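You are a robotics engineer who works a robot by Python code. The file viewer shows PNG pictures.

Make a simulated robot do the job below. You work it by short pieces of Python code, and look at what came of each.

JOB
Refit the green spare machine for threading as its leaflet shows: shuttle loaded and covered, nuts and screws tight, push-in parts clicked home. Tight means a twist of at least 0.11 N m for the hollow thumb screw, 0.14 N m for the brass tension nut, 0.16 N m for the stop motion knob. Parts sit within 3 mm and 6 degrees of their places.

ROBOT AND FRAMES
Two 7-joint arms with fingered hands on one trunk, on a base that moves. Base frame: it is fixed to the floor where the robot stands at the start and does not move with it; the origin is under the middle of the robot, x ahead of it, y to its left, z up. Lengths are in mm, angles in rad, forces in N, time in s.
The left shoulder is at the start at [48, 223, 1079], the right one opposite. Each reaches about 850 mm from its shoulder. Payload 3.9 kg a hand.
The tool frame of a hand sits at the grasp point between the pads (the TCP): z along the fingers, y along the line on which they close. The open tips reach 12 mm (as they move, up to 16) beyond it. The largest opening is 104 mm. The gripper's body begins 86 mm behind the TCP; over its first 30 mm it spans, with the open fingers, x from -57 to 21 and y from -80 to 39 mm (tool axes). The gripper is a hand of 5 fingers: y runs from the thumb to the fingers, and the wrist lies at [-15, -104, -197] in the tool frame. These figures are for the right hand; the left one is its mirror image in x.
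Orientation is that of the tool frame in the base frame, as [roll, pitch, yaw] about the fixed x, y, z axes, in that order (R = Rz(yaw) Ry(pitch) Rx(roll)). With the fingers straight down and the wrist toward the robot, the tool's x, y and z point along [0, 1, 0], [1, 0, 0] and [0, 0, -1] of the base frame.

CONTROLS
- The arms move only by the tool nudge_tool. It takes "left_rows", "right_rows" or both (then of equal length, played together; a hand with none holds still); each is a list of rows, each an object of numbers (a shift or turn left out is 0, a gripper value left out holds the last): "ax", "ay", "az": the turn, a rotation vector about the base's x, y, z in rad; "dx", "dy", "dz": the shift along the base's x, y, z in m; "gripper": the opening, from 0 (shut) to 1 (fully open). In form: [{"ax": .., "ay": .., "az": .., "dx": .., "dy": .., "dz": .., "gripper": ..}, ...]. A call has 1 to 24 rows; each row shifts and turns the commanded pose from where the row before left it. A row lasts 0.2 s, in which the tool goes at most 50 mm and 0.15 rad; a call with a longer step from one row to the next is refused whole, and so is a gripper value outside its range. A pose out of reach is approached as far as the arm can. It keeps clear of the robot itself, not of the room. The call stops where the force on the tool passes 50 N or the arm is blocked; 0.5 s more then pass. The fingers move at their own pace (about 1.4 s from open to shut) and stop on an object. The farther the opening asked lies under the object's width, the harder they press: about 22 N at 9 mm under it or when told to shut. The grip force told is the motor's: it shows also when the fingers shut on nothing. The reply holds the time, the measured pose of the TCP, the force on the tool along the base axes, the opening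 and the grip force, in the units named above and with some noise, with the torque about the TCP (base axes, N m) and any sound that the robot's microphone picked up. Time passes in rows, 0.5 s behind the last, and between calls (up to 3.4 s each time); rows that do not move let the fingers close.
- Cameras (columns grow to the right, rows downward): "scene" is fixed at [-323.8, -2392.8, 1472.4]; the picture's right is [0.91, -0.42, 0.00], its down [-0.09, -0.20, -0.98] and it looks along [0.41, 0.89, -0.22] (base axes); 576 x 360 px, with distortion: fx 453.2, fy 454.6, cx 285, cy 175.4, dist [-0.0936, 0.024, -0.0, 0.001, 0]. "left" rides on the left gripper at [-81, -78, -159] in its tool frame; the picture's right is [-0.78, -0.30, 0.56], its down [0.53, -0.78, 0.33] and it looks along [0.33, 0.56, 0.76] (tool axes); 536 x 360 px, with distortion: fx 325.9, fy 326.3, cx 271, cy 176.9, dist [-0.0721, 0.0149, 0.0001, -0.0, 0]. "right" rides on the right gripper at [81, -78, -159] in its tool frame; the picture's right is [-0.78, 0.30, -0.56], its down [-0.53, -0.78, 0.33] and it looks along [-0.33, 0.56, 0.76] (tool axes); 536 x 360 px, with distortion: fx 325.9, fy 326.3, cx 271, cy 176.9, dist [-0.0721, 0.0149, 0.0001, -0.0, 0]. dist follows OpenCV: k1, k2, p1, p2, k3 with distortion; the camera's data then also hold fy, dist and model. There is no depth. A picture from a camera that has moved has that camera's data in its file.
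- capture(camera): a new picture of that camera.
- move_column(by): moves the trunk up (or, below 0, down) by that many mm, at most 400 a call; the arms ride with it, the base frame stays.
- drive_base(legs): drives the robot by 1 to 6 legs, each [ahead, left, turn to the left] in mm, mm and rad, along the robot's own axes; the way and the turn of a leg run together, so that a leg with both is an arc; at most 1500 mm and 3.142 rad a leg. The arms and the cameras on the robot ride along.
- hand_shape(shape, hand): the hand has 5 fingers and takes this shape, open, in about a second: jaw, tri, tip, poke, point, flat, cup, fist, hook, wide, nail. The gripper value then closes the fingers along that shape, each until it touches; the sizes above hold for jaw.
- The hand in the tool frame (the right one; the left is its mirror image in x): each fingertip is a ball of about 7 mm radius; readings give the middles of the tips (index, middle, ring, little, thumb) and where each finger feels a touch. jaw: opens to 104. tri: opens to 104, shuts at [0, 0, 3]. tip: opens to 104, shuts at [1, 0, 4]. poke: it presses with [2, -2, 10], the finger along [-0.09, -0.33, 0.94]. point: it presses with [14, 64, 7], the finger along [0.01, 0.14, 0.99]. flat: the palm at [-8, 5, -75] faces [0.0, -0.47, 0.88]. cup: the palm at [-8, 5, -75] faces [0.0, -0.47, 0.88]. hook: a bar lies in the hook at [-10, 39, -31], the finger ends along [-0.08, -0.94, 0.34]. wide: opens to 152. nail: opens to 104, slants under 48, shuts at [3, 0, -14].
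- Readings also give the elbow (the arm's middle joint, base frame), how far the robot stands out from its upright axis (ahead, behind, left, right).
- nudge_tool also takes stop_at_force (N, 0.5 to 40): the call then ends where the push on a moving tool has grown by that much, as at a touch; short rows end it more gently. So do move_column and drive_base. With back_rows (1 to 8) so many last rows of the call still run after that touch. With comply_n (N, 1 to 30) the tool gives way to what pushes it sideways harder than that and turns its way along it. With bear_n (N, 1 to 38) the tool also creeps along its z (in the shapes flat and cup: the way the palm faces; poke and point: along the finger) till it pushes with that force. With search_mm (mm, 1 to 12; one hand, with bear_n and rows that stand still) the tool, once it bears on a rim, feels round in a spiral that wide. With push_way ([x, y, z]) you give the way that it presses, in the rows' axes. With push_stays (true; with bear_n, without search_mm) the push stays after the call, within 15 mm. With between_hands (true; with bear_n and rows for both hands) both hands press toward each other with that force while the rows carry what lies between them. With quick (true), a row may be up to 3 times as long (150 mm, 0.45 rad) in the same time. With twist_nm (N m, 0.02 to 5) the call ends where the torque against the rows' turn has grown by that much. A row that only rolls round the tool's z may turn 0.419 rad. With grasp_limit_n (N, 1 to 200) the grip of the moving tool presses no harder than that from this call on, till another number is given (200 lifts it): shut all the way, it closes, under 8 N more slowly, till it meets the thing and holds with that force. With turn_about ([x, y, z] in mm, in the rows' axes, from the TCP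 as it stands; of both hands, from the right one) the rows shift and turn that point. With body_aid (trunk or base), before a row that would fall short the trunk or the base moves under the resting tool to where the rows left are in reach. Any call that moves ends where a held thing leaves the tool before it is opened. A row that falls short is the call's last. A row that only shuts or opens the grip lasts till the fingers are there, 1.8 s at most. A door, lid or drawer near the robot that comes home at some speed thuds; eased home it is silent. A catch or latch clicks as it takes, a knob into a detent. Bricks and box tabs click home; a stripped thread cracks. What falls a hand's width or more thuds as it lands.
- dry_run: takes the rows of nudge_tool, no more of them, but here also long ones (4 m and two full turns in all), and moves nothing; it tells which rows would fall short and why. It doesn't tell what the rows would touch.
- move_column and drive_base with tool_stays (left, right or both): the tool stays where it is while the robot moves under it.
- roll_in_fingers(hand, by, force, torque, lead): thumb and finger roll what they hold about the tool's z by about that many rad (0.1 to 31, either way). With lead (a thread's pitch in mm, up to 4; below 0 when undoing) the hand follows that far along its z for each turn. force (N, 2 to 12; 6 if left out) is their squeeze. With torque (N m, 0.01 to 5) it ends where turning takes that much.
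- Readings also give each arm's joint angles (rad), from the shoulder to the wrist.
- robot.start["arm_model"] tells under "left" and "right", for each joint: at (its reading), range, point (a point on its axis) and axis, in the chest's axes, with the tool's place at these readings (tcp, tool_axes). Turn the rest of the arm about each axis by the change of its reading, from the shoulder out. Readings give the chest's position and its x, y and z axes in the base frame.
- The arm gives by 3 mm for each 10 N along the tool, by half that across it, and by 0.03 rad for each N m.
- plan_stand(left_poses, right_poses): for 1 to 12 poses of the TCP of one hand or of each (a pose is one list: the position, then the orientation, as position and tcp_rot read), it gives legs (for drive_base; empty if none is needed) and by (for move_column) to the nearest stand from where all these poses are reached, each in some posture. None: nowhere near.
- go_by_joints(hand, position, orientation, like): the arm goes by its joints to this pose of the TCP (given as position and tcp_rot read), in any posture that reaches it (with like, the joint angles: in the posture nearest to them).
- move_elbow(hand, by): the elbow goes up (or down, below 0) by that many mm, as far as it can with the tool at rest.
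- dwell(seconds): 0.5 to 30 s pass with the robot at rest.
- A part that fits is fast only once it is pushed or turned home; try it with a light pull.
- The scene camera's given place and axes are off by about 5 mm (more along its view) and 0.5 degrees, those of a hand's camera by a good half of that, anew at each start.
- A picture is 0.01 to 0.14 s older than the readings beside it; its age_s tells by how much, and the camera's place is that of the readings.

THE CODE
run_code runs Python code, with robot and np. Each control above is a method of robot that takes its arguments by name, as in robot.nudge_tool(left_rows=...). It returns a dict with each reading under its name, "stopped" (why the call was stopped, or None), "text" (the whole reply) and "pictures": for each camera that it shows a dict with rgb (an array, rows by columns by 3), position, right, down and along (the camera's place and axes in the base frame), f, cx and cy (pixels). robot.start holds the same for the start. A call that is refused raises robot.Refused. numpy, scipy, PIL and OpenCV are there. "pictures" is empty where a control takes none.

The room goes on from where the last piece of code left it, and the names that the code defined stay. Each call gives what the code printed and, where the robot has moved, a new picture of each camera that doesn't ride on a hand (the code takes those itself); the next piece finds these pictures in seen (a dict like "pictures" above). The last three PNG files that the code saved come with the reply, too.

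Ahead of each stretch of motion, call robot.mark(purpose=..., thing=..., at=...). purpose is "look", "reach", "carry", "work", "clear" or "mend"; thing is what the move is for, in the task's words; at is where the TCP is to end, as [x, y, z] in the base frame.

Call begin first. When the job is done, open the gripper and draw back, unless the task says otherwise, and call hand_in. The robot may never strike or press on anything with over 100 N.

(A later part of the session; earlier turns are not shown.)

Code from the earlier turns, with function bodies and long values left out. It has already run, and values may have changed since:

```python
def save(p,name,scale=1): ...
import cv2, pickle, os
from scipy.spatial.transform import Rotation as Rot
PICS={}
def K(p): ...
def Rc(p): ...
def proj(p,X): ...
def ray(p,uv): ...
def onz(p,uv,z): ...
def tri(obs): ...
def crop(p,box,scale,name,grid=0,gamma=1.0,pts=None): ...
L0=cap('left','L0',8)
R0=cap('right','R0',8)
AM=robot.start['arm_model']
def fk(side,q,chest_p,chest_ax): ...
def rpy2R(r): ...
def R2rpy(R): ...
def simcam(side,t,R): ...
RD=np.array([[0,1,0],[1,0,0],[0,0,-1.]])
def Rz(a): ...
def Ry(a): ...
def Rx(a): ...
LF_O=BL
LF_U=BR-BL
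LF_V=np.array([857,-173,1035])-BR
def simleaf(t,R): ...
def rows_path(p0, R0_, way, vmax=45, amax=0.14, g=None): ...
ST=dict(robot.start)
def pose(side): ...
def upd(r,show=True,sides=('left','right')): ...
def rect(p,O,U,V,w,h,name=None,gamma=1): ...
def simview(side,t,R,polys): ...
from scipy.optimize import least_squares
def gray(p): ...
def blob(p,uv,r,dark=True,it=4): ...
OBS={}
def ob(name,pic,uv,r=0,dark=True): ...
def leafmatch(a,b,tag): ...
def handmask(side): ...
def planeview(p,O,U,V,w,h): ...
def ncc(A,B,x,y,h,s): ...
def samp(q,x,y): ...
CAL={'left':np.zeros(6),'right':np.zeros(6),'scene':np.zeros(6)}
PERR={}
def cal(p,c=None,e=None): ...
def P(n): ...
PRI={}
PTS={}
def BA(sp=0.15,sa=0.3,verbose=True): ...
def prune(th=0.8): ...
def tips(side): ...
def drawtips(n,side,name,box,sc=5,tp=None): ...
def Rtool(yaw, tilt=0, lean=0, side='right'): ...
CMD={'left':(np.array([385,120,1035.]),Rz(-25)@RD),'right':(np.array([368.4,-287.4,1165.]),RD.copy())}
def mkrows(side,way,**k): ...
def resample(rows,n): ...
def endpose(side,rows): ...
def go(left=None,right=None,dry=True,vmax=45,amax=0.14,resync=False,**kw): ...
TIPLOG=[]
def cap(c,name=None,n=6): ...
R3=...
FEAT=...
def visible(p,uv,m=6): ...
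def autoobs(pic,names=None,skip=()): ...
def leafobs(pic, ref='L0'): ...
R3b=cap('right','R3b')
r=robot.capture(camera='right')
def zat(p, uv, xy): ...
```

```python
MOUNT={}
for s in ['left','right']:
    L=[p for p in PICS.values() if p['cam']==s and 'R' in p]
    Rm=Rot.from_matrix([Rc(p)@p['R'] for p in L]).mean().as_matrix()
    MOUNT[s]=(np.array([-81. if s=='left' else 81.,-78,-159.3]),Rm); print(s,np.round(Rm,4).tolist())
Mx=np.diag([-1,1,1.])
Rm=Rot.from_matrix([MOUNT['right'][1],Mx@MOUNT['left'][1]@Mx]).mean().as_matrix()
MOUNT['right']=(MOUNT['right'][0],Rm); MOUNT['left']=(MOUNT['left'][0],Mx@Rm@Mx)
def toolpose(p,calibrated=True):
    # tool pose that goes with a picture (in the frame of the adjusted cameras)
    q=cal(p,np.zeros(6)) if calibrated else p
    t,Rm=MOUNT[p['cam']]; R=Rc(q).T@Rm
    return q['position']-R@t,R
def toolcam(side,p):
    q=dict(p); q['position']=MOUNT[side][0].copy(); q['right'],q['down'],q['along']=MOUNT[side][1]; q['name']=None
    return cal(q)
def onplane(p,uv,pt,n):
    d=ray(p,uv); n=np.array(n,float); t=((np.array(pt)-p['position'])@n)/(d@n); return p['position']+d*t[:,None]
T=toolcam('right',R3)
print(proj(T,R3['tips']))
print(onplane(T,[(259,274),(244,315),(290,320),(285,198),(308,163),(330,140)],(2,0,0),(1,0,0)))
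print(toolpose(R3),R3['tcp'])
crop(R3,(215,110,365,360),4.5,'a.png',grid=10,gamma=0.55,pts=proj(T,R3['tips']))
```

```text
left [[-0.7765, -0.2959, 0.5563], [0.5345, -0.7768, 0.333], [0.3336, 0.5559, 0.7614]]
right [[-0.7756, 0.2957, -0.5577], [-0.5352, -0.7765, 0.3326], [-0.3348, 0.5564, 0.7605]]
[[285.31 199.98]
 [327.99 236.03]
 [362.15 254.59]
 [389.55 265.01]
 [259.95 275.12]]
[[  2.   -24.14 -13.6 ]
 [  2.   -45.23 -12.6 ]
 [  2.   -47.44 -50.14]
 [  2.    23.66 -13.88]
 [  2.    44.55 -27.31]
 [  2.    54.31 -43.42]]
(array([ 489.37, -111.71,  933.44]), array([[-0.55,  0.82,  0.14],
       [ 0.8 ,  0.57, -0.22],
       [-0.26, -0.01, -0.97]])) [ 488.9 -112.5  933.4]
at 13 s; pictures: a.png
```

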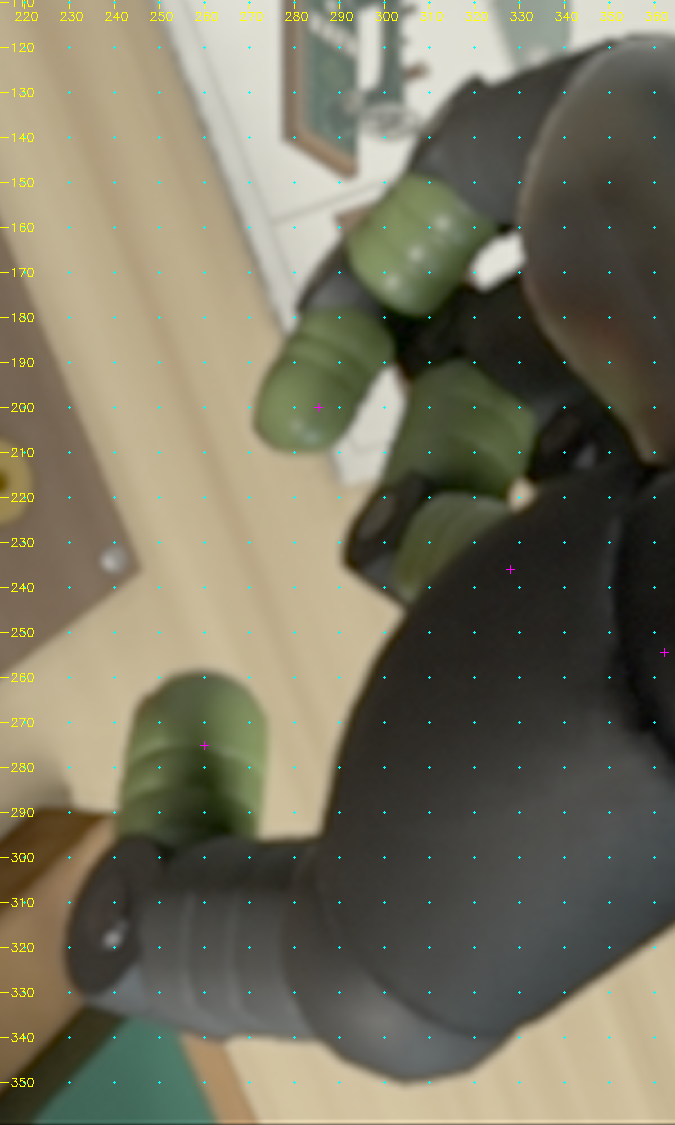

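```python
r=upd(robot.hand_shape(shape='tip',hand='right'),sides=('right',)); print(r['right_fingertips'])
u_sh=np.array([0.566,-0.824,0]); tail=np.array([553.1,-17.3,782.2])
Gsh=tail+24*u_sh; Gsh[2]=779.7
Rsh=Rtool(34.5,15)
def tcp_for(G,R,g=(1,0,4)): return np.array(G,float)-R@np.array(g,float)
CMD['right']=(pose('right')[0],CMD['right'][1])
tgt=tcp_for(Gsh+[0,0,32],Rsh)
robot.mark(purpose='reach',thing='shuttle',at=tcp_for(Gsh,Rsh).tolist())
r=go(right=[(tgt+[-25,-22,70],Rsh,0.24,25),(tgt+[0,0,25],Rsh,0.24,20),(tgt,Rsh,0.24,13)])
if r:
    R4=cap('right','R4'); L5=cap('left','L5')
    save(R4,'a.png',2); save(L5,'b.png',2); print(r['right_fingertips'])
```

```text
t 14.2 stopped: None
  right [488.9, -112.7, 933.5] [-3.136, 0.261, 2.174] F [-0.3, 0.1, -0.4] T [0.02, 0.02, 0.02] w 100.2 gf 0.0
[[-0.2, 57.4, 3.0], [-8.9, -3.5, -47.2], [-24.9, -6.7, -55.1], [-36.1, -7.8, -62.3], [0.1, -57.5, 1.7]]
t 16.4 stopped: None
  right [567.1, -34.2, 812.1] [-3.141, 0.262, 2.171] F [-0.6, 0.5, -0.3] T [0.01, 0.01, -0.02] w 23.4 gf 0.1
   tips [-0.6, 19.0, 4.1] [-0.1, -20.5, 3.6] elbow [344.3, -347.2, 1024.2] q [1.518, 0.443, -1.55, 1.7, -2.356, 1.183, -2.438] err [ 0.46  2.82 -3.72]
[[-0.6, 19.0, 4.1], [-8.9, -3.5, -47.2], [-24.9, -6.7, -55.1], [-37.2, -7.5, -62.7], [-0.1, -20.5, 3.6]]
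at 16 s; pictures: scene, a.png, b.png
```

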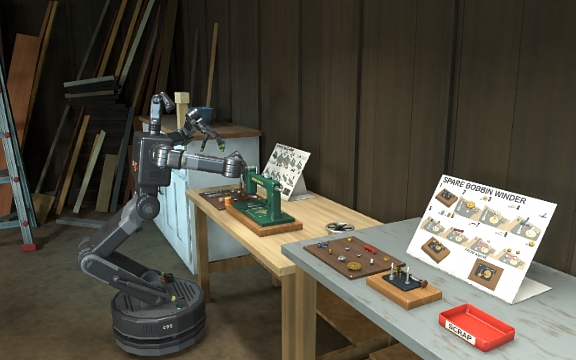

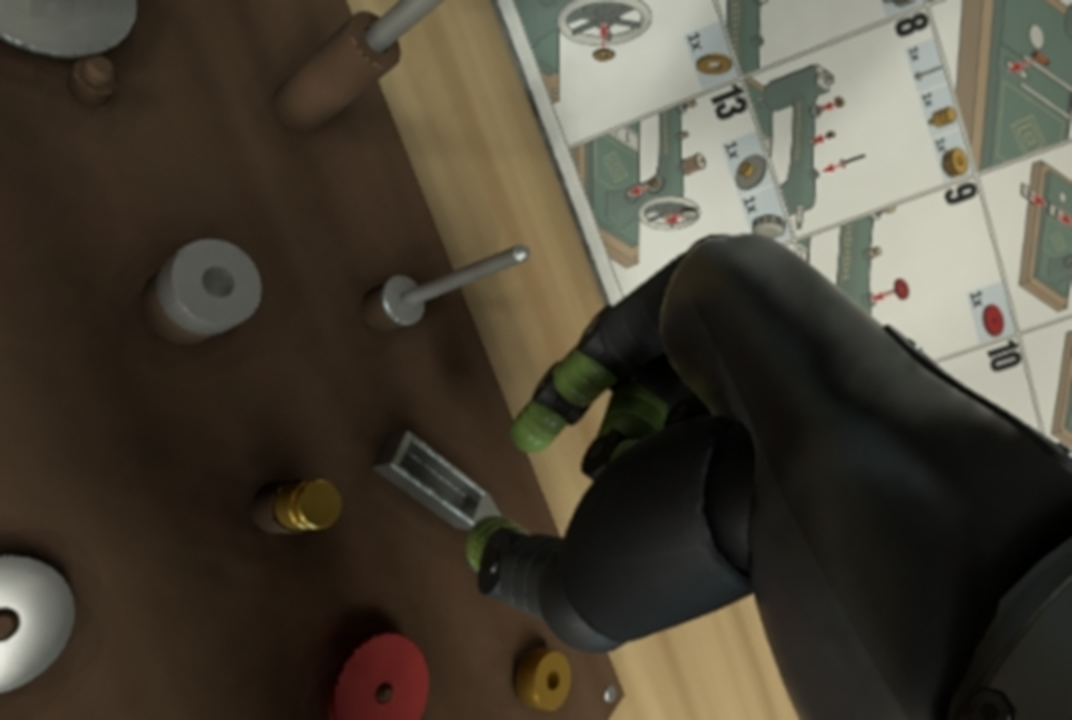

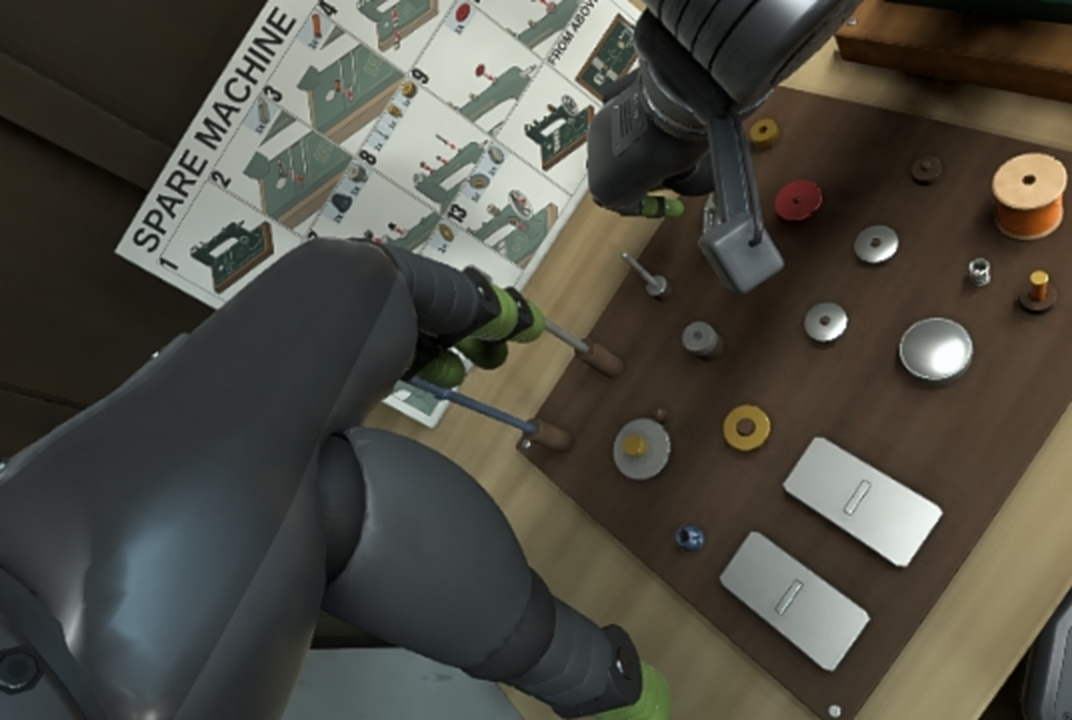

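```python
CMD['right']=(CMD['right'][0]+[1.1,2.7,-3.5],CMD['right'][1])
for n in FEAT: OBS[n].pop('R3b',None)
autoobs('R4',skip=('disc2',)); leafobs('R4')
def BAq(names=()):
    BA(0.6,1.2,verbose=False)
    print('CAL',CAL['left'],CAL['right'])
    k=list(PICS)[-3:]
    for kk in k:
        if kk in PERR: print(kk,'perr',PERR[kk])
    for n in names: print(n,PTS[n],{k:np.round(proj(P(k),PTS[n])[0]-uv,1).tolist() for k,uv in OBS[n].items()})
BAq(['felt','nut','pintop','tscrew','shTL','shTR','shtip'])
def seg(a,b,n=8): return np.linspace(np.array(a,float),np.array(b,float),n)
T=toolcam('right',R4)
def balls(T,cs,r=7.7,n=12):
    pts=[]
    for x in np.atleast_2d(cs):
        d=x-T['position']; d=d/np.linalg.norm(d); a=np.cross(d,[0.3,0.2,1.]); a/=np.linalg.norm(a); b=np.cross(d,a)
        pts+= [x+r*(np.cos(t)*a+np.sin(t)*b) for t in np.linspace(0,2*np.pi,n+1)[:-1]]
    return proj(T,pts)
crop(R4,(175,190,305,310),9,'a.png',grid=10,gamma=0.6,pts=np.vstack([proj(P('R4'),[PTS[n] for n in ['shTL','shTR','shtip']]),balls(T,R4['tips'][[0,4]])]))
print(toolpose(R4)[0],toolpose(R4,False)[0],R4['tcp'],CMD['right'][0])
```

```text
R4 {'tscrew': [-2.8, -0.0], 'pintop': [-2.9, 0.0]}
leaf 19
CAL [-0.79  0.4   3.37 -2.15 -3.86  0.53] [ 2.29  0.07  1.78  2.23  0.65 -3.48]
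R4 perr [ 0.53 -0.04  0.1   0.24  0.14 -0.15]
felt [519.04 -77.28 780.41] {'L0': [-0.1, -0.0], 'R0': [-0.1, 0.1], 'L3': [0.1, -0.0], 'S1': [0.2, 0.0], 'R3': [0.1, -0.0]}
nut [ 577.03 -118.55  782.41] {'L0': [0.1, 0.0], 'R0': [-0.1, 0.0], 'L3': [-0.1, 0.1], 'S1': [0.3, -0.0], 'R3': [0.0, -0.0]}
pintop [573.11  24.2  835.49] {'L0': [-0.0, -0.0], 'R0': [-0.1, -0.0], 'L3': [-0.1, 0.1], 'R3': [-0.1, 0.1], 'R4': [0.1, 0.0]}
tscrew [512.67  41.76 793.76] {'L0': [-0.2, 0.1], 'L3': [0.2, -0.1], 'S1': [0.3, 0.2], 'R3': [0.1, -0.1], 'R4': [-0.0, 0.0]}
shTL [558.08 -13.83 781.63] {'L3': [0.4, -0.1], 'L0': [-0.4, -0.0]}
shTR [547.52 -21.16 781.75] {'L3': [0.2, -0.1], 'L0': [-0.2, -0.0]}
shtip [584.3  -63.39 780.68] {'L0': [0.0, 0.0], 'L3': [-0.0, 0.0]}
[566.89 -36.26 814.48] [566.45 -36.13 814.11] [567.1 -34.2 812.1] [567.74 -34.32 812.32]
at 16 s; pictures: a.png
```

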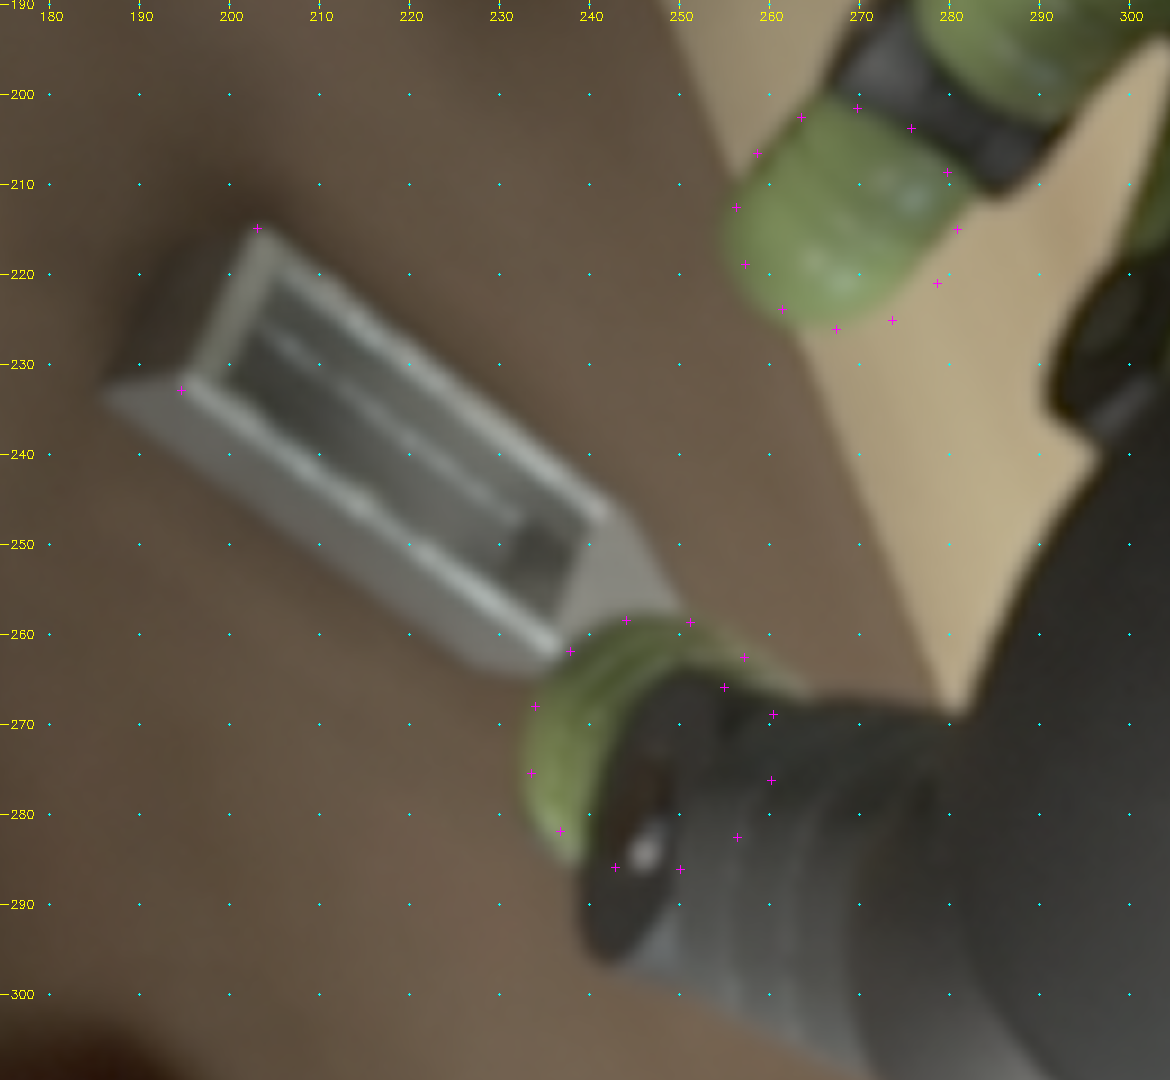

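```python
r=upd(robot.dwell(seconds=0.5),sides=('right',))
R4b=cap('right','R4b'); print(toolpose(R4b,False)[0],R2rpy(toolpose(R4b,False)[1]).round(4).tolist(),R2rpy(toolpose(R4,False)[1]).round(4).tolist())
g0=gray(R4).astype(np.float32); g1=gray(R4b).astype(np.float32)
for uv in [(109,141),(260,127),(200,225),(150,252),(380,60),(265,216)]:
    print(uv,np.round(np.array(ncc(g0,g1,uv[0],uv[1],9,6)[:2])-uv,2))
for n in ['R3','R4','R4b']:
    s=PICS[n]['ST']; print(n,fk('right',s['right_joint angles'],s['chest position'],s['chest axes'])[0],s['right_position'],toolpose(PICS[n],False)[0],s['chest position'])
print(r['text'])
```

```text
t 16.9 stopped: None
  right [566.7, -34.2, 812.3] [-3.141, 0.262, 2.171] F [-0.4, -0.1, 0.7] T [0.0, 0.0, 0.0] w 23.5 gf 0.0
[566.16 -36.15 814.28] [3.1414, 0.2624, 2.1719] [-3.1415, 0.2628, 2.1719]
(109, 141) [ 1.71 -0.82]
(260, 127) [ 2.01 -0.9 ]
(200, 225) [ 1.48 -0.59]
(150, 252) [ 1.95 -0.2 ]
(380, 60) [ 1.1  -0.36]
(265, 216) [-0.02 -0.89]
R3 [ 487.4  -108.71  934.67] [488.9, -112.5, 933.4] [ 489.48 -111.81  933.69] [10.3, 0.7, 1081.2]
R4 [566.57 -33.   814.61] [567.1, -34.2, 812.1] [566.45 -36.13 814.11] [10.7, 0.9, 1083.4]
R4b [566.23 -33.56 814.72] [566.7, -34.2, 812.3] [566.16 -36.15 814.28] [10.6, 0.9, 1083.4]
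clock: 16.9
left_position: [382.5, 123.2, 1034.8]
left_tcp_rot: [-3.139, -0.001, 1.136]
left_wrist_force: [-0.1, -0.1, -0.4]
left_mean force: [-0.2, -0.21, -0.49]
left_ft_torque: [0.0, -0.01, -0.03]
left_grip_width: 103.6
left_gripper_force: 0.0
left_shape: jaw
left_fingertips: [[-5.8, 57.9, 2.8], [10.6, 59.4, 4.2], [28.3, 59.8, 0.4], [42.3, 56.9, -18.7], [0.2, -58.3, 1.4]]
left_joint angles: [1.653, 0.775, -0.874, 2.306, 1.417, -1.766, 0.986]
left_elbow: [293.0, 441.3, 1080.6]
right_position: [566.7, -34.2, 812.3]
right_tcp_rot: [-3.141, 0.262, 2.171]
right_wrist_force: [-0.4, -0.1, 0.7]
right_mean force: [-0.38, -0.06, -0.2]
right_ft_torque: [0.0, 0.0, 0.0]
right_grip_width: 23.5
right_gripper_force: 0.0
right_shape: tip
right_fingertips: [[-0.6, 19.0, 4.1], [-8.9, -3.5, -47.2], [-24.9, -6.7, -55.1], [-37.2, -7.5, -62.7], [-0.1, -20.5, 3.6]]
right_joint angles: [1.518, 0.445, -1.55, 1.702, -2.356, 1.183, -2.436]
right_elbow: [344.3, -347.2, 1024.2]
trunk travel left (down, up): [-200.0, 191.0]
robot x, y, heading: [1.0, -1.4, 0.005]
stands out: [611.0, 414.0, 518.0, 406.0]
chest position: [10.6, 0.9, 1083.4]
chest axes: [[0.9911, -0.0001, -0.1328], [0.0, 1.0, -0.0006], [0.1328, 0.0006, 0.9911]]
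at 17 s; pictures: scene
```

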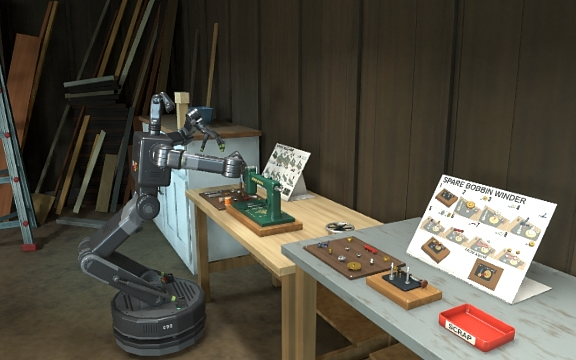

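```python
L6=cap('left','L6')
def transfer(src,dst,h=7,s=6,names=None,blur=0):
    g0=gray(PICS[src]).astype(np.float32); g1=gray(PICS[dst]).astype(np.float32);k=0
    for n in list(OBS):
        if src in OBS[n] and (names is None or n in names):
            u,v=OBS[n][src]; x,y=int(round(u)),int(round(v))
            if not(h+s<x<536-h-s-1 and h+s<y<360-h-s-1): continue
            m=ncc(g0,g1,x,y,h,s)
            if m and m[2]>0.97: OBS[n][dst]=(m[0]+u-x,m[1]+v-y);k+=1
    print(src,dst,k)
PICS['R1']['name']='R1';PICS['R2']['name']='R2'
for a,b in [('L3','L4'),('L3','L6'),('R0','R2'),('R4','R4b')]: transfer(a,b)
ob('shTL','R4b',(203.3+1.5,214.3-0.6)); ob('shTR','R4b',(194.5+1.5,232.3-0.6))
autoobs('R4b',names=['felt','nut','rivFR']) 
for n,uv in [('felt',(192.5+1.7,346)),('nut',(276.5+1.5,340)),('rivFR',(305.5+1.5,346.5))]: print(n,proj(P('R4b'),PTS[n]),ob(n,'R4b',uv,6,n!='rivFR'))
LOOSE={'L0','L1','L2','L3','R0','R3','R4'}
def BA(sp=0.3,sa=0.6,verbose=True):
    names=[n for n in OBS if len(OBS[n])>=2]; pics=sorted({k for n in names for k in OBS[n]})
    X0=np.array([PTS[n] if n in PTS else tri([(P(k),uv) for k,uv in OBS[n].items()])[0] for n in names])
    idx={k:[(i,OBS[n][k]) for i,n in enumerate(names) if k in OBS[n]] for k in pics}
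    I={k:np.array([a for a,b in idx[k]]) for k in pics}; UV={k:np.array([b for a,b in idx[k]]) for k in pics}
    cams=['left','right','scene']; W=np.array([np.array([sp]*3+[sa]*3)*(3 if k in LOOSE else 1) for k in pics])
    from scipy.sparse import lil_matrix
    def f(x):
        c=x[:18].reshape(3,6); e=x[18:18+6*len(pics)].reshape(-1,6); X=x[18+6*len(pics):].reshape(-1,3); res=[]
        for j,k in enumerate(pics):
            p=PICS[k]; q=cal(p,c[cams.index(p['cam'])],e[j]); res.append(((proj(q,X[I[k]])-UV[k])/0.3).ravel())
        res.append((c/np.array([[2.5]*3+[4.5]*3]*2+[[5,5,10,9,9,9]])).ravel()); res.append((e/W).ravel())
        for n,(v,s) in PRI.items():
            if n in names: res.append((X[names.index(n)]-v)/s)
        for side,Xt,uv,s in TOOLOBS:
            q=dict(L0 if side=='left' else R0); q['position']=MOUNT[side][0].copy(); q['right'],q['down'],q['along']=MOUNT[side][1]
            res.append((proj(cal(q,c[cams.index(side)],np.zeros(6)),Xt)[0]-uv)/s)
        return np.concatenate(res)
    x0=np.r_[np.concatenate([CAL[c] for c in cams]),np.concatenate([PERR.get(k,np.zeros(6)) for k in pics]),X0.ravel()]
    s=least_squares(f,x0,loss='soft_l1',f_scale=2,max_nfev=25)
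    x=s.x
    for i,c in enumerate(cams): CAL[c]=x[6*i:6*i+6].copy()
    for j,k in enumerate(pics): PERR[k]=x[18+6*j:24+6*j].copy()
    X=x[18+6*len(pics):].reshape(-1,3)
    for n,v in zip(names,X): PTS[n]=v
    cov=np.linalg.pinv(s.jac.T@s.jac); sd=np.sqrt(np.diag(cov))
    for i,c in enumerate(cams[:2]): print(c,CAL[c],'sd',sd[6*i:6*i+6])
    for k in (pics if verbose else [k for k in list(PICS)[-4:] if k in pics]):
        r=proj(P(k),X[I[k]])-UV[k]; print(k,len(r),'rms %.2f'%np.sqrt((r**2).mean()),PERR[k])
TOOLOBS=[]
def showpts(names):
    for n in names: print(n,PTS[n],{k:np.round(proj(P(k),PTS[n])[0]-uv,1).tolist() for k,uv in OBS[n].items()})
BA(); showpts(['felt','nut','rivFR','shTL','shTR','shtip'])
```

```text
L3 L4 16
L3 L6 17
R0 R2 31
R4 R4b 20
R4b {}
felt [[192.5  344.07]] (192.79, 343.68)
nut [[277.32 339.99]] (277.48, 340.25)
rivFR [[304.09 346.8 ]] (304.95, 347.83)
left [-1.31 -0.83  3.12 -1.12 -3.32  2.87] sd [1.08 1.34 1.63 1.39 1.86 1.62]
right [ 2.99 -0.11  1.95  2.76  0.51 -2.28] sd [1.29 1.11 1.59 1.95 1.39 1.43]
L0 94 rms 0.10 [ 0.01  1.15  0.51 -0.96  1.2   0.71]
L1 18 rms 0.03 [-0.17 -0.21  0.73  0.28 -0.59 -0.45]
L2 48 rms 0.06 [-0.17  0.29 -0.14 -0.45 -0.23  0.93]
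L3 60 rms 0.08 [-0.5   0.53 -0.5  -1.49 -2.37 -3.52]
L4 16 rms 0.14 [ 0.03 -0.1   0.04  0.14  0.01  0.29]
L6 17 rms 0.11 [ 0.04 -0.08 -0.06  0.11  0.11 -0.09]
R0 38 rms 0.10 [ 0.05  0.12 -0.12  0.15 -0.2  -0.2 ]
R2 31 rms 0.12 [ 0.03  0.03 -0.   -0.06  0.1  -0.03]
R3 44 rms 0.08 [-0.64 -0.35 -0.4  -0.88 -0.51  1.03]
R4 21 rms 0.06 [ 0.87 -0.35 -0.35 -0.09  0.03  0.21]
R4b 25 rms 0.09 [-0.02  0.03  0.13  0.19 -0.02 -0.12]
S1 13 rms 0.24 [-0.01  0.   -0.   -0.02  0.02 -0.  ]
felt [519.61 -76.82 781.24] {'L0': [-0.1, -0.2], 'R0': [-0.1, 0.1], 'L3': [0.0, 0.0], 'S1': [0.2, 0.0], 'R3': [0.1, -0.1], 'R4b': [-0.1, 0.1]}
nut [ 577.33 -118.22  783.25] {'L0': [0.2, -0.0], 'R0': [-0.1, 0.1], 'L3': [-0.0, 0.1], 'S1': [0.3, -0.0], 'R3': [-0.0, 0.1], 'R2': [-0.1, -0.0], 'R4b': [0.1, -0.1]}
rivFR [ 612.44 -154.69  770.99] {'L0': [0.3, 0.2], 'R0': [-0.1, 0.3], 'L3': [-0.2, -0.2], 'R3': [0.2, -0.1], 'L4': [-0.2, -0.2], 'R2': [-0.1, 0.3], 'R4b': [-0.1, -0.3]}
shTL [558.56 -13.24 783.03] {'L3': [0.2, -0.1], 'L0': [-0.5, -0.0], 'R4b': [-0.0, 0.1]}
shTR [548.03 -20.59 782.81] {'L3': [0.0, 0.1], 'L0': [-0.2, -0.0], 'R4b': [0.0, 0.1]}
shtip [584.62 -63.01 781.79] {'L0': [0.0, 0.0], 'L3': [-0.0, 0.0], 'L4': [-0.0, 0.0]}
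at 17 s; pictures: none, as the robot has not moved
```

```python
STILL={'dx':0.0}
def tp(side):
    r=robot.capture(camera=side); p=dict(r['pictures'][side]); p['cam']=side; p['name']=None
    return toolpose(p,False)
def rel(side,way):
    # waypoints given in the camera-true frame -> commanded frame
    t,R=tp(side); off=CMD[side][0]-t
    return [(np.array(w[0],float)+off,)+tuple(w[1:]) for w in way]
def still(n=2,g=None): return [dict(STILL) if g is None else {'gripper':float(g)} for _ in range(n)]
tail=(PTS['shTL']+PTS['shTR'])/2; u_sh=PTS['shtip']-tail; u_sh[2]=0; print(np.linalg.norm(u_sh),np.degrees(np.arctan2(u_sh[1],u_sh[0]))); u_sh/=np.linalg.norm(u_sh)
print(onz(P('R4b'),[(206.8,220),(200.5,230.5),(241.2,246.7),(237.3,258.7)],782.9))
Gsh=tail+24*u_sh; Gsh[2]=782.8-2.8
tgt=tcp_for(Gsh,Rsh,(0,-0.6,3.9)); print(tgt)
robot.mark(purpose='reach',thing='shuttle',at=tgt.tolist())
rows=mkrows('right',rel('right',[(tgt+[0,0,12],Rsh,None,10),(tgt,Rsh,None,4)]))
r=go(right=rows,stop_at_force=4)
print(tp('right')[0])
if r and not r['stopped']:
    robot.mark(purpose='work',thing='shuttle',at=tgt.tolist())
    r=go(right=still(1,0)+still(2),grasp_limit_n=8,dry=False)
R5=cap('right','R5'); crop(R5,(190,170,340,320),7,'a.png',grid=10,gamma=0.6); print(r['text'])
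```

```text
55.73126033203375 -55.80391370835632
[[558.4  -17.34 782.9 ]
 [551.27 -21.22 782.9 ]
 [576.84 -44.72 782.9 ]
 [570.09 -50.08 782.9 ]]
[566.71 -35.59 783.77]
t 18.6 stopped: None
  right [566.8, -34.1, 782.6] [-3.141, 0.262, 2.171] F [-0.5, -0.3, 0.4] T [0.01, 0.02, 0.01] w 23.5 gf 0.0
   tips [-0.6, 19.0, 4.1] [-0.1, -20.5, 3.6] elbow [342.2, -342.7, 1008.8] q [1.47, 0.433, -1.58, 1.67, -2.416, 1.138, -2.416] err [-1.49 -0.34  0.79]
   > right_touch: [[2.8, 20.7, 12.8], -, -, -, -]
[568.41 -34.32 784.15]
t 20.5 stopped: None
  right [566.3, -33.7, 782.7] [3.141, 0.262, 2.171] F [-0.2, 0.0, 1.8] T [0.02, 0.0, 0.0] w 7.5 gf 8.2
   tips [0.4, 8.2, 4.2] [-0.1, -13.6, 2.7] elbow [342.2, -342.7, 1008.8] q [1.47, 0.433, -1.58, 1.672, -2.416, 1.138, -2.416] err [-1.99  0.06  0.89]
   > left_mean force: [0.22, 0.06, -0.08]
   > right_mean force: [0.45, 0.28, 1.65]
   > right_touch: [[0.9, 6.1, 5.1], -, -, -, [0.1, -8.2, 2.8]]
clock: 20.5
left_position: [382.4, 123.3, 1034.8]
left_tcp_rot: [-3.139, -0.001, 1.136]
left_wrist_force: [0.0, 0.2, -0.9]
left_mean force: [0.22, 0.06, -0.08]
left_ft_torque: [0.02, 0.01, 0.05]
left_grip_width: 103.6
left_gripper_force: 0.0
left_shape: jaw
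left_fingertips: [[-5.8, 57.9, 2.8], [10.6, 59.4, 4.2], [28.3, 59.8, 0.4], [42.3, 56.9, -18.7], [0.2, -58.3, 1.4]]
left_joint angles: [1.653, 0.775, -0.874, 2.306, 1.417, -1.766, 0.986]
left_elbow: [293.0, 441.3, 1080.6]
right_position: [566.3, -33.7, 782.7]
right_tcp_rot: [3.141, 0.262, 2.171]
right_wrist_force: [-0.2, 0.0, 1.8]
right_mean force: [0.45, 0.28, 1.65]
right_ft_torque: [0.02, 0.0, 0.0]
right_grip_width: 7.5
right_gripper_force: 8.2
right_shape: tip
right_fingertips: [[0.4, 8.2, 4.2], [-9.1, -2.4, -55.1], [-24.7, -7.0, -63.1], [-36.4, -8.1, -68.9], [-0.1, -13.6, 2.7]]
right_touch: [[0.9, 6.1, 5.1], -, -, -, [0.1, -8.2, 2.8]]
right_joint angles: [1.47, 0.433, -1.58, 1.672, -2.416, 1.138, -2.416]
right_elbow: [342.2, -342.7, 1008.8]
right joints allow a turn about the tool's z of: [2.618, -0.349]
trunk travel left (down, up): [-200.0, 191.0]
robot x, y, heading: [1.0, -1.4, 0.005]
stands out: [608.0, 414.0, 519.0, 403.0]
chest position: [10.3, 1.0, 1083.5]
chest axes: [[0.9912, -0.0001, -0.1325], [0.0, 1.0, -0.0006], [0.1325, 0.0006, 0.9912]]
at 20 s; pictures: scene, a.png
```

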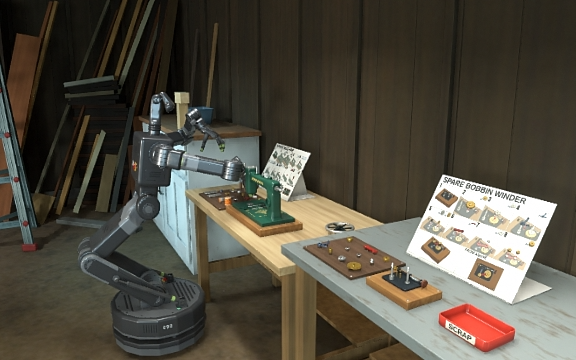

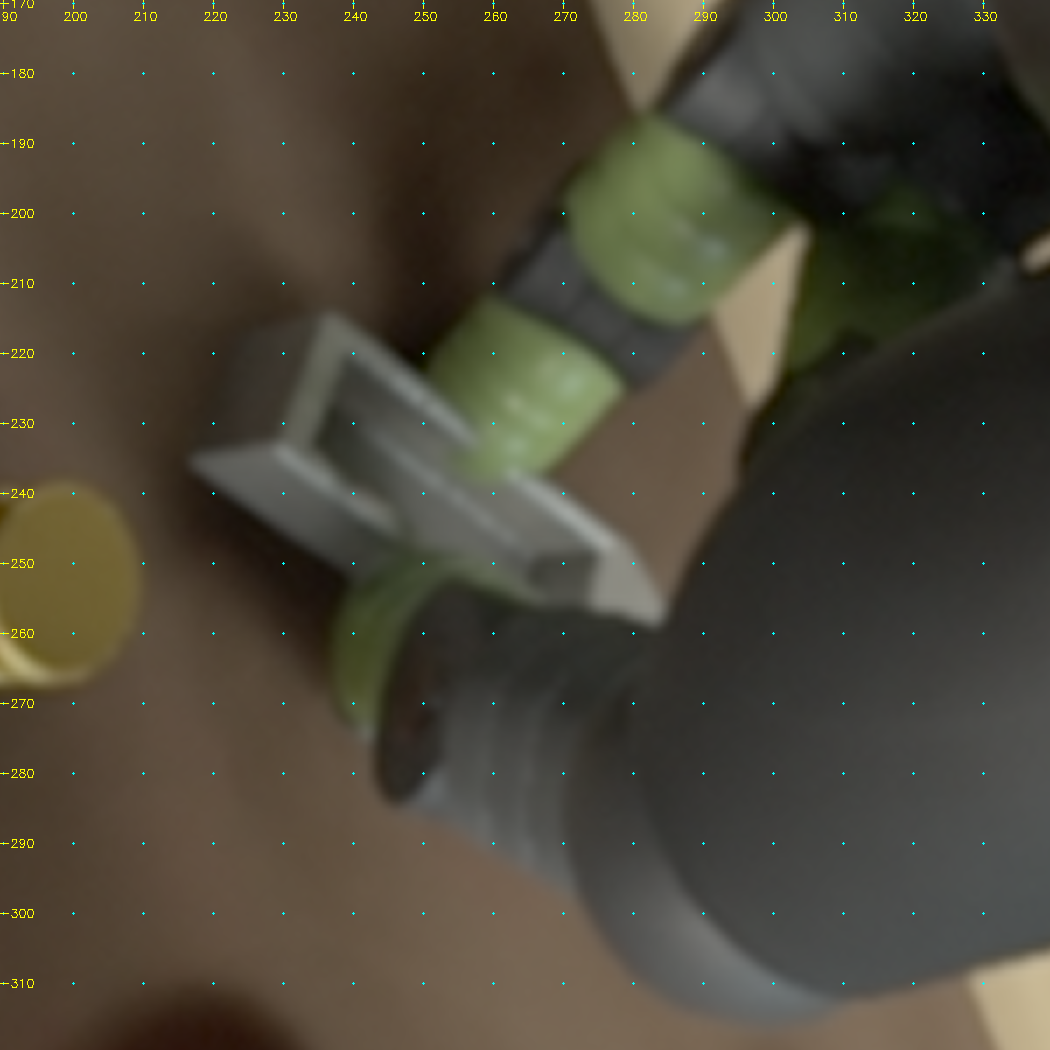

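```python
YM=2.9
Rp=Rtool(90+YM,26)
robot.mark(purpose='carry',thing='shuttle',at=[425,-359,825])
t,_=tp('right')
way=rel('right',[(t+[0,0,16],Rsh,None,8),(t+[-15,-15,75],Rtool(40,16),None,25),((420,-170,880),Rtool(66,22)),((368,-255,875),Rtool(82,26)),((375,-335,862),Rp),((405,-360,848),Rp,None,22)])
rows=mkrows('right',way)+still(2); print(len(rows))
r=go(right=rows)
if r:
    R6=cap('right','R6'); crop(R6,(0,0,536,360),2.5,'a.png',grid=20,gamma=0.7)
```

```text
19
DRY: right hand would fall short: row 11, 12, 13, 14, 15, 16, 17 (row 11: joint 3, 7 at its end (1 is at the shoulder); short by 8.0 mm and 0.017 rad; another posture of the arm reaches the last pose; with body_aid the robot looks for a place from which the rows are in reach)
right fingertips at the last pose, as now bent (base frame): [[405.0, -351.0, 843.0], [389.0, -363.0, 900.0], [400.0, -367.0, 915.0], [407.0, -367.0, 925.0], [407.0, -373.0, 844.0]]
at 20 s; pictures: scene
```

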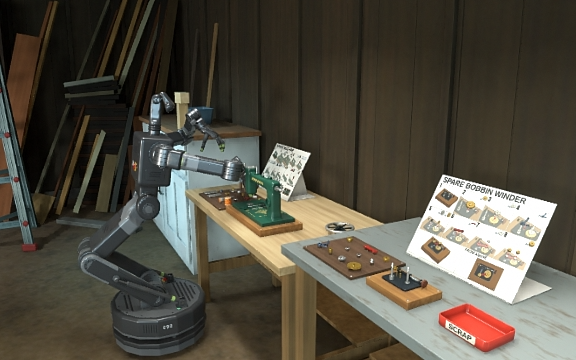

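```python
def chest(): return np.array(ST['chest position']),np.array(ST['chest axes'])
def fkJ(side,q,ch):
    m=AM[side]; R=np.eye(3); t=np.zeros(3); A=[];Pp=[]
    for i in range(7):
        a=AX[side][i]; pt=PT[side][i]
        A.append(R@a); Pp.append(R@pt+t)
        th=q[i]-m['at'][i]; Kx=np.array([[0,-a[2],a[1]],[a[2],0,-a[0]],[-a[1],a[0],0]])
        Ri=np.eye(3)+np.sin(th)*Kx+(1-np.cos(th))*Kx@Kx
        t=t+R@(pt-Ri@pt); R=R@Ri
    C=ch[1].T; p=ch[0]+C@(R@np.array(m['tcp'])+t); Rt=C@R@np.array(m['tool_axes']).T
    A=np.array(A)@C.T; Pp=ch[0]+np.array(Pp)@C.T
    J=np.vstack([np.cross(A,p-Pp).T,A.T*200]); return p,Rt,J,Pp
AX={s:[np.array(a)/np.linalg.norm(a) for a in AM[s]['axis']] for s in AM}; PT={s:np.array(AM[s]['point']) for s in AM}
LIM=np.array(AM['right']['range'])
def ik(side,p,R,q0,ch=None,it=40,fix=None):
    ch=ch or chest(); q=np.array(q0,float)
    for _ in range(it):
        pp,Rt,J,Pp=fkJ(side,q,ch); e=np.r_[p-pp,200*Rot.from_matrix(R@Rt.T).as_rotvec()]
        if np.linalg.norm(e)<0.3: break
        if fix is not None: J=J.copy(); J[:,fix]=0
        dq=J.T@np.linalg.solve(J@J.T+25*np.eye(6),e); n=np.abs(dq).max()
        q+=dq*min(1,0.4/n)
    return q,np.linalg.norm(e),Pp
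def wrap(a): return (a+np.pi)%(2*np.pi)-np.pi
def flip(q): q=np.array(q); q[4]=wrap(q[4]+np.pi); q[5]=-q[5]; q[6]=wrap(q[6]+np.pi); return q
def margin(q): return float(np.minimum(q-LIM[:,0],LIM[:,1]-q).min())
def family(side,p,R,ch=None,q3s=np.arange(-2.4,0.7,0.3),show=True):
    out=[]; q=np.array([1.3,0.6,-1.0,1.7,0.7,-1.2,0.7])
    for q3 in q3s:
        best=None
        for seed in (q,[1.3,0.6,0,1.7,0.7,-1.2,0.7],[0.5,0.6,0,1.7,-0.7,-1.2,-0.7],[1.5,0.3,0,1.2,0,-0.5,0]):
            s=np.array(seed,float); s[2]=q3
            qq,e,Pp=ik(side,np.array(p,float),R,s,ch,fix=2)
            qq[[0,1,3,4,5,6]]=wrap(qq[[0,1,3,4,5,6]])
            if e<1 and (qq[:4]>LIM[:4,0]).all() and (qq[:4]<LIM[:4,1]).all(): best=qq; break
        if best is None: continue
        q=best if best[5]<0 else flip(best); out.append((q,Pp[3]))
        if show: print(' q',q,'elbow',Pp[3].round(0),'margin %.2f flipped %.2f'%(margin(q),margin(flip(q))))
    return out
print(flip(ST['right_joint angles']))
print('pocket'); family('right',(425,-359,822),Rp);
print('pass'); family('right',(368,-255,875),Rtool(82,26));
```

```text
[ 1.47  0.43 -1.58  1.67  0.73 -1.14  0.73]
pocket
 q [ 2.28  1.54 -2.4   1.89  2.2  -0.84 -1.77] elbow [  75. -547. 1080.] margin 0.17 flipped 0.17
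 q [ 1.99  1.55 -2.1   1.89  2.19 -0.85 -1.77] elbow [  74. -547. 1077.] margin 0.47 flipped 0.47
 q [ 1.69  1.55 -1.8   1.89  2.18 -0.85 -1.76] elbow [  74. -547. 1075.] margin 0.63 flipped 0.63
 q [ 1.4   1.55 -1.5   1.89  2.17 -0.86 -1.76] elbow [  73. -547. 1074.] margin 0.63 flipped 0.63
 q [ 1.1   1.55 -1.2   1.89  2.17 -0.86 -1.75] elbow [  73. -547. 1072.] margin 0.63 flipped 0.63
 q [ 0.81  1.55 -0.9   1.89  2.16 -0.87 -1.75] elbow [  72. -547. 1070.] margin 0.63 flipped 0.63
 q [ 0.52  1.54 -0.6   1.89  2.14 -0.88 -1.74] elbow [  72. -547. 1066.] margin 0.63 flipped 0.63
 q [ 0.24  1.51 -0.3   1.89  2.11 -0.91 -1.72] elbow [  70. -547. 1058.] margin 0.63 flipped 0.63
 q [-0.27  1.78 -0.    1.89  2.48 -0.69 -1.98] elbow [  94. -540. 1136.] margin 0.38 flipped 0.63
 q [-0.45  1.63  0.3   1.89  2.24 -0.81 -1.8 ] elbow [  78. -547. 1090.] margin 0.62 flipped 0.63
 q [-0.72  1.6   0.6   1.89  2.21 -0.83 -1.78] elbow [  75. -547. 1082.] margin 0.43 flipped 0.43
pass
 q [ 2.47  1.63 -2.4   2.4   1.61 -0.79 -0.85] elbow [  53. -548. 1065.] margin 0.11 flipped 0.11
 q [ 2.16  1.62 -2.1   2.4   1.62 -0.77 -0.85] elbow [  54. -548. 1072.] margin 0.11 flipped 0.11
 q [ 1.85  1.61 -1.8   2.4   1.62 -0.75 -0.85] elbow [  54. -548. 1076.] margin 0.11 flipped 0.11
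 q [ 1.54  1.61 -1.5   2.4   1.63 -0.74 -0.85] elbow [  55. -548. 1081.] margin 0.11 flipped 0.11
 q [ 1.23  1.61 -1.2   2.4   1.63 -0.73 -0.85] elbow [  55. -548. 1085.] margin 0.11 flipped 0.11
 q [ 0.93  1.62 -0.9   2.4   1.64 -0.71 -0.85] elbow [  56. -548. 1090.] margin 0.11 flipped 0.11
 q [ 0.61  1.64 -0.6   2.4   1.65 -0.68 -0.86] elbow [  57. -548. 1099.] margin 0.11 flipped 0.11
 q [ 0.26  1.73 -0.3   2.4   1.69 -0.58 -0.87] elbow [  61. -545. 1128.] margin 0.11 flipped 0.11
 q [-0.18  1.41  0.3   2.4   1.57 -0.91 -0.84] elbow [  52. -545. 1030.] margin 0.11 flipped 0.11
 q [-0.52  1.5   0.6   2.4   1.61 -0.81 -0.85] elbow [  53. -548. 1060.] margin 0.11 flipped 0.11
at 20 s; pictures: none, as the robot has not moved
```

```python
def family(side,p,R,ch=None,show=True,step=3):
    ch=ch or chest(); p=np.array(p,float); q=None
    for seed in ([1.3,0.6,-1.0,1.7,0.7,-1.2,0.7],[0.5,0.6,0,1.7,-0.7,-1.2,-0.7],[1.5,0.3,-1,1.2,0,-0.5,0],[1.5,0.9,-1,1.9,1.5,-1,-1]):
        qq,e,Pp=ik(side,p,R,seed,ch,80)
        if e<1 and qq[3]>0: q=qq;break
    if q is None:
        if show: print('  no reach')
        return []
    _,_,J,Pp=fkJ(side,q,ch); S=Pp[1]; 
    def wristc(q):
        pp,Rt,_,_=fkJ(side,q,ch); return pp+Rt@np.array([-15 if side=='right' else 15,-104,-197])
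    W=wristc(q); ax=(W-S)/np.linalg.norm(W-S); dn=np.array([0,0,-1.]); dn=dn-(dn@ax)*ax; dn/=np.linalg.norm(dn); sd=np.cross(ax,dn)*(1 if side=='left' else -1)
    def swv(q):
        E=fkJ(side,q,ch)[3][3]-S; return np.degrees(np.arctan2(E@sd,E@dn))
    out=[]
    for target in range(0,150,15):
        for _ in range(60):
            d=target-swv(q); d=(d+180)%360-180
            if abs(d)<1: break
            J=fkJ(side,q,ch)[2]; n=np.linalg.svd(J)[2][-1]; g=(swv(q+0.01*n)-swv(q))/0.01
            q=q+n*np.clip(d/g,-0.25,0.25); q,e,_=ik(side,p,R,q,ch)
        qq=wrap(q)
        if not(LIM[1,0]-0.3<qq[1]<np.pi/2+0.2) or abs(qq[2])>2.6 or not (-1.3<qq[0]<3.1):
            alt=qq.copy(); alt[0]=wrap(qq[0]+np.pi); alt[1]=wrap(np.pi-qq[1]); alt[2]=wrap(qq[2]+np.pi)
            if margin(np.r_[alt[:3],1,0,0,0])>margin(np.r_[qq[:3],1,0,0,0]): qq=alt
        if qq[5]>0: qq=flip(qq)
        out.append((target,qq,fkJ(side,q,ch)[3][3]))
        if show: print(' sw',target,'q',qq,'elbow',out[-1][2].round(0),'m %.2f fl %.2f'%(margin(qq),margin(flip(qq))))
    return out
print('now'); family('right',*pose('right'));
print('pocket'); family('right',(425,-359,822),Rp);
print('pass'); family('right',(368,-255,875),Rtool(82,26));
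```

```text
now
 sw 0 q [ 0.65 -0.19 -0.31  1.67 -0.06 -1.53 -0.34] elbow [ 223. -153.  810.] m 0.21 fl -0.22
 sw 15 q [ 0.72 -0.02 -0.49  1.67  0.1  -1.53 -0.14] elbow [ 245. -206.  817.] m 0.38 fl -0.18
 sw 30 q [ 0.83  0.14 -0.68  1.67  0.25 -1.49  0.06] elbow [ 269. -253.  839.] m 0.51 fl -0.08
 sw 45 q [ 0.96  0.27 -0.89  1.67  0.4  -1.43  0.25] elbow [ 293. -293.  873.] m 0.58 fl 0.11
 sw 60 q [ 1.13  0.37 -1.13  1.67  0.53 -1.34  0.43] elbow [ 315. -322.  917.] m 0.67 fl 0.25
 sw 75 q [ 1.32  0.43 -1.39  1.67  0.65 -1.23  0.6 ] elbow [ 334. -338.  969.] m 0.78 fl 0.37
 sw 90 q [ 1.52  0.44 -1.66  1.67  0.75 -1.1   0.77] elbow [ 348. -341. 1024.] m 0.84 fl 0.47
 sw 105 q [ 1.72  0.4  -1.92  1.67  0.83 -0.95  0.94] elbow [ 358. -329. 1080.] m 0.64 fl 0.56
 sw 120 q [ 1.9   0.31 -2.17  1.67  0.89 -0.8   1.11] elbow [ 361. -304. 1131.] m 0.40 fl 0.40
 sw 135 q [ 2.05  0.19 -2.39  1.67  0.92 -0.64  1.3 ] elbow [ 358. -268. 1176.] m 0.18 fl 0.18
pocket
 sw 0 q [ 0.53  0.3   0.61  1.89  1.05 -2.23 -1.71] elbow [ 183. -328.  800.] m -0.23 fl -0.23
 sw 15 q [ 0.41  0.47  0.49  1.89  1.25 -2.03 -1.6 ] elbow [ 145. -378.  809.] m -0.03 fl -0.03
 sw 30 q [ 0.31  0.66  0.38  1.89  1.41 -1.82 -1.55] elbow [ 112. -427.  832.] m 0.19 fl 0.19
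 sw 45 q [ 0.22  0.85  0.28  1.89  1.55 -1.6  -1.53] elbow [  87. -470.  870.] m 0.41 fl 0.41
 sw 60 q [ 0.14  1.05  0.18  1.89  1.7  -1.38 -1.54] elbow [  70. -506.  920.] m 0.62 fl 0.62
 sw 75 q [ 0.08  1.25  0.07  1.89  1.86 -1.17 -1.58] elbow [  63. -532.  977.] m 0.63 fl 0.63
 sw 90 q [ 0.09  1.44 -0.09  1.89  2.03 -0.97 -1.67] elbow [  66. -545. 1036.] m 0.63 fl 0.63
 sw 105 q [-0.33  1.67  0.16  1.89  2.3  -0.78 -1.84] elbow [  81. -546. 1102.] m 0.57 fl 0.63
 sw 120 q [-0.28  1.87 -0.06  1.89  2.63 -0.64 -2.1 ] elbow [ 104. -534. 1158.] m 0.23 fl 0.63
 sw 135 q [-0.34  2.07 -0.17  1.89  3.08 -0.58 -2.47] elbow [ 135. -509. 1208.] m -0.22 fl 0.50
pass
 sw 0 q [ 0.46  0.19  0.47  2.4   1.1  -2.24 -1.14] elbow [ 170. -291.  783.] m -0.24 fl -0.24
 sw 15 q [ 0.37  0.39  0.38  2.4   1.23 -2.02 -1.03] elbow [ 137. -353.  793.] m -0.02 fl -0.02
 sw 30 q [ 0.28  0.61  0.31  2.4   1.33 -1.78 -0.95] elbow [ 106. -414.  821.] m 0.11 fl 0.11
 sw 45 q [ 0.19  0.84  0.25  2.4   1.4  -1.54 -0.9 ] elbow [  80. -467.  866.] m 0.11 fl 0.11
 sw 60 q [ 0.1   1.07  0.21  2.4   1.47 -1.29 -0.86] elbow [  63. -509.  925.] m 0.11 fl 0.11
 sw 75 q [-0.03  1.29  0.22  2.4   1.54 -1.04 -0.85] elbow [  53. -537.  992.] m 0.11 fl 0.11
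 sw 90 q [ 2.46  1.63 -2.39  2.4   1.61 -0.79 -0.85] elbow [  54. -548. 1065.] m 0.11 fl 0.11
 sw 105 q [ 0.18  1.78 -0.25  2.4   1.72 -0.52 -0.89] elbow [  64. -542. 1145.] m 0.11 fl 0.11
 sw 120 q [ 0.03  1.98 -0.21  2.4   1.92 -0.3  -1.03] elbow [  80. -522. 1205.] m 0.11 fl 0.11
 sw 135 q [-0.07  2.22 -0.24  2.4   2.96 -0.12 -2.01] elbow [ 107. -484. 1266.] m -0.10 fl 0.11
at 20 s; pictures: none, as the robot has not moved
```

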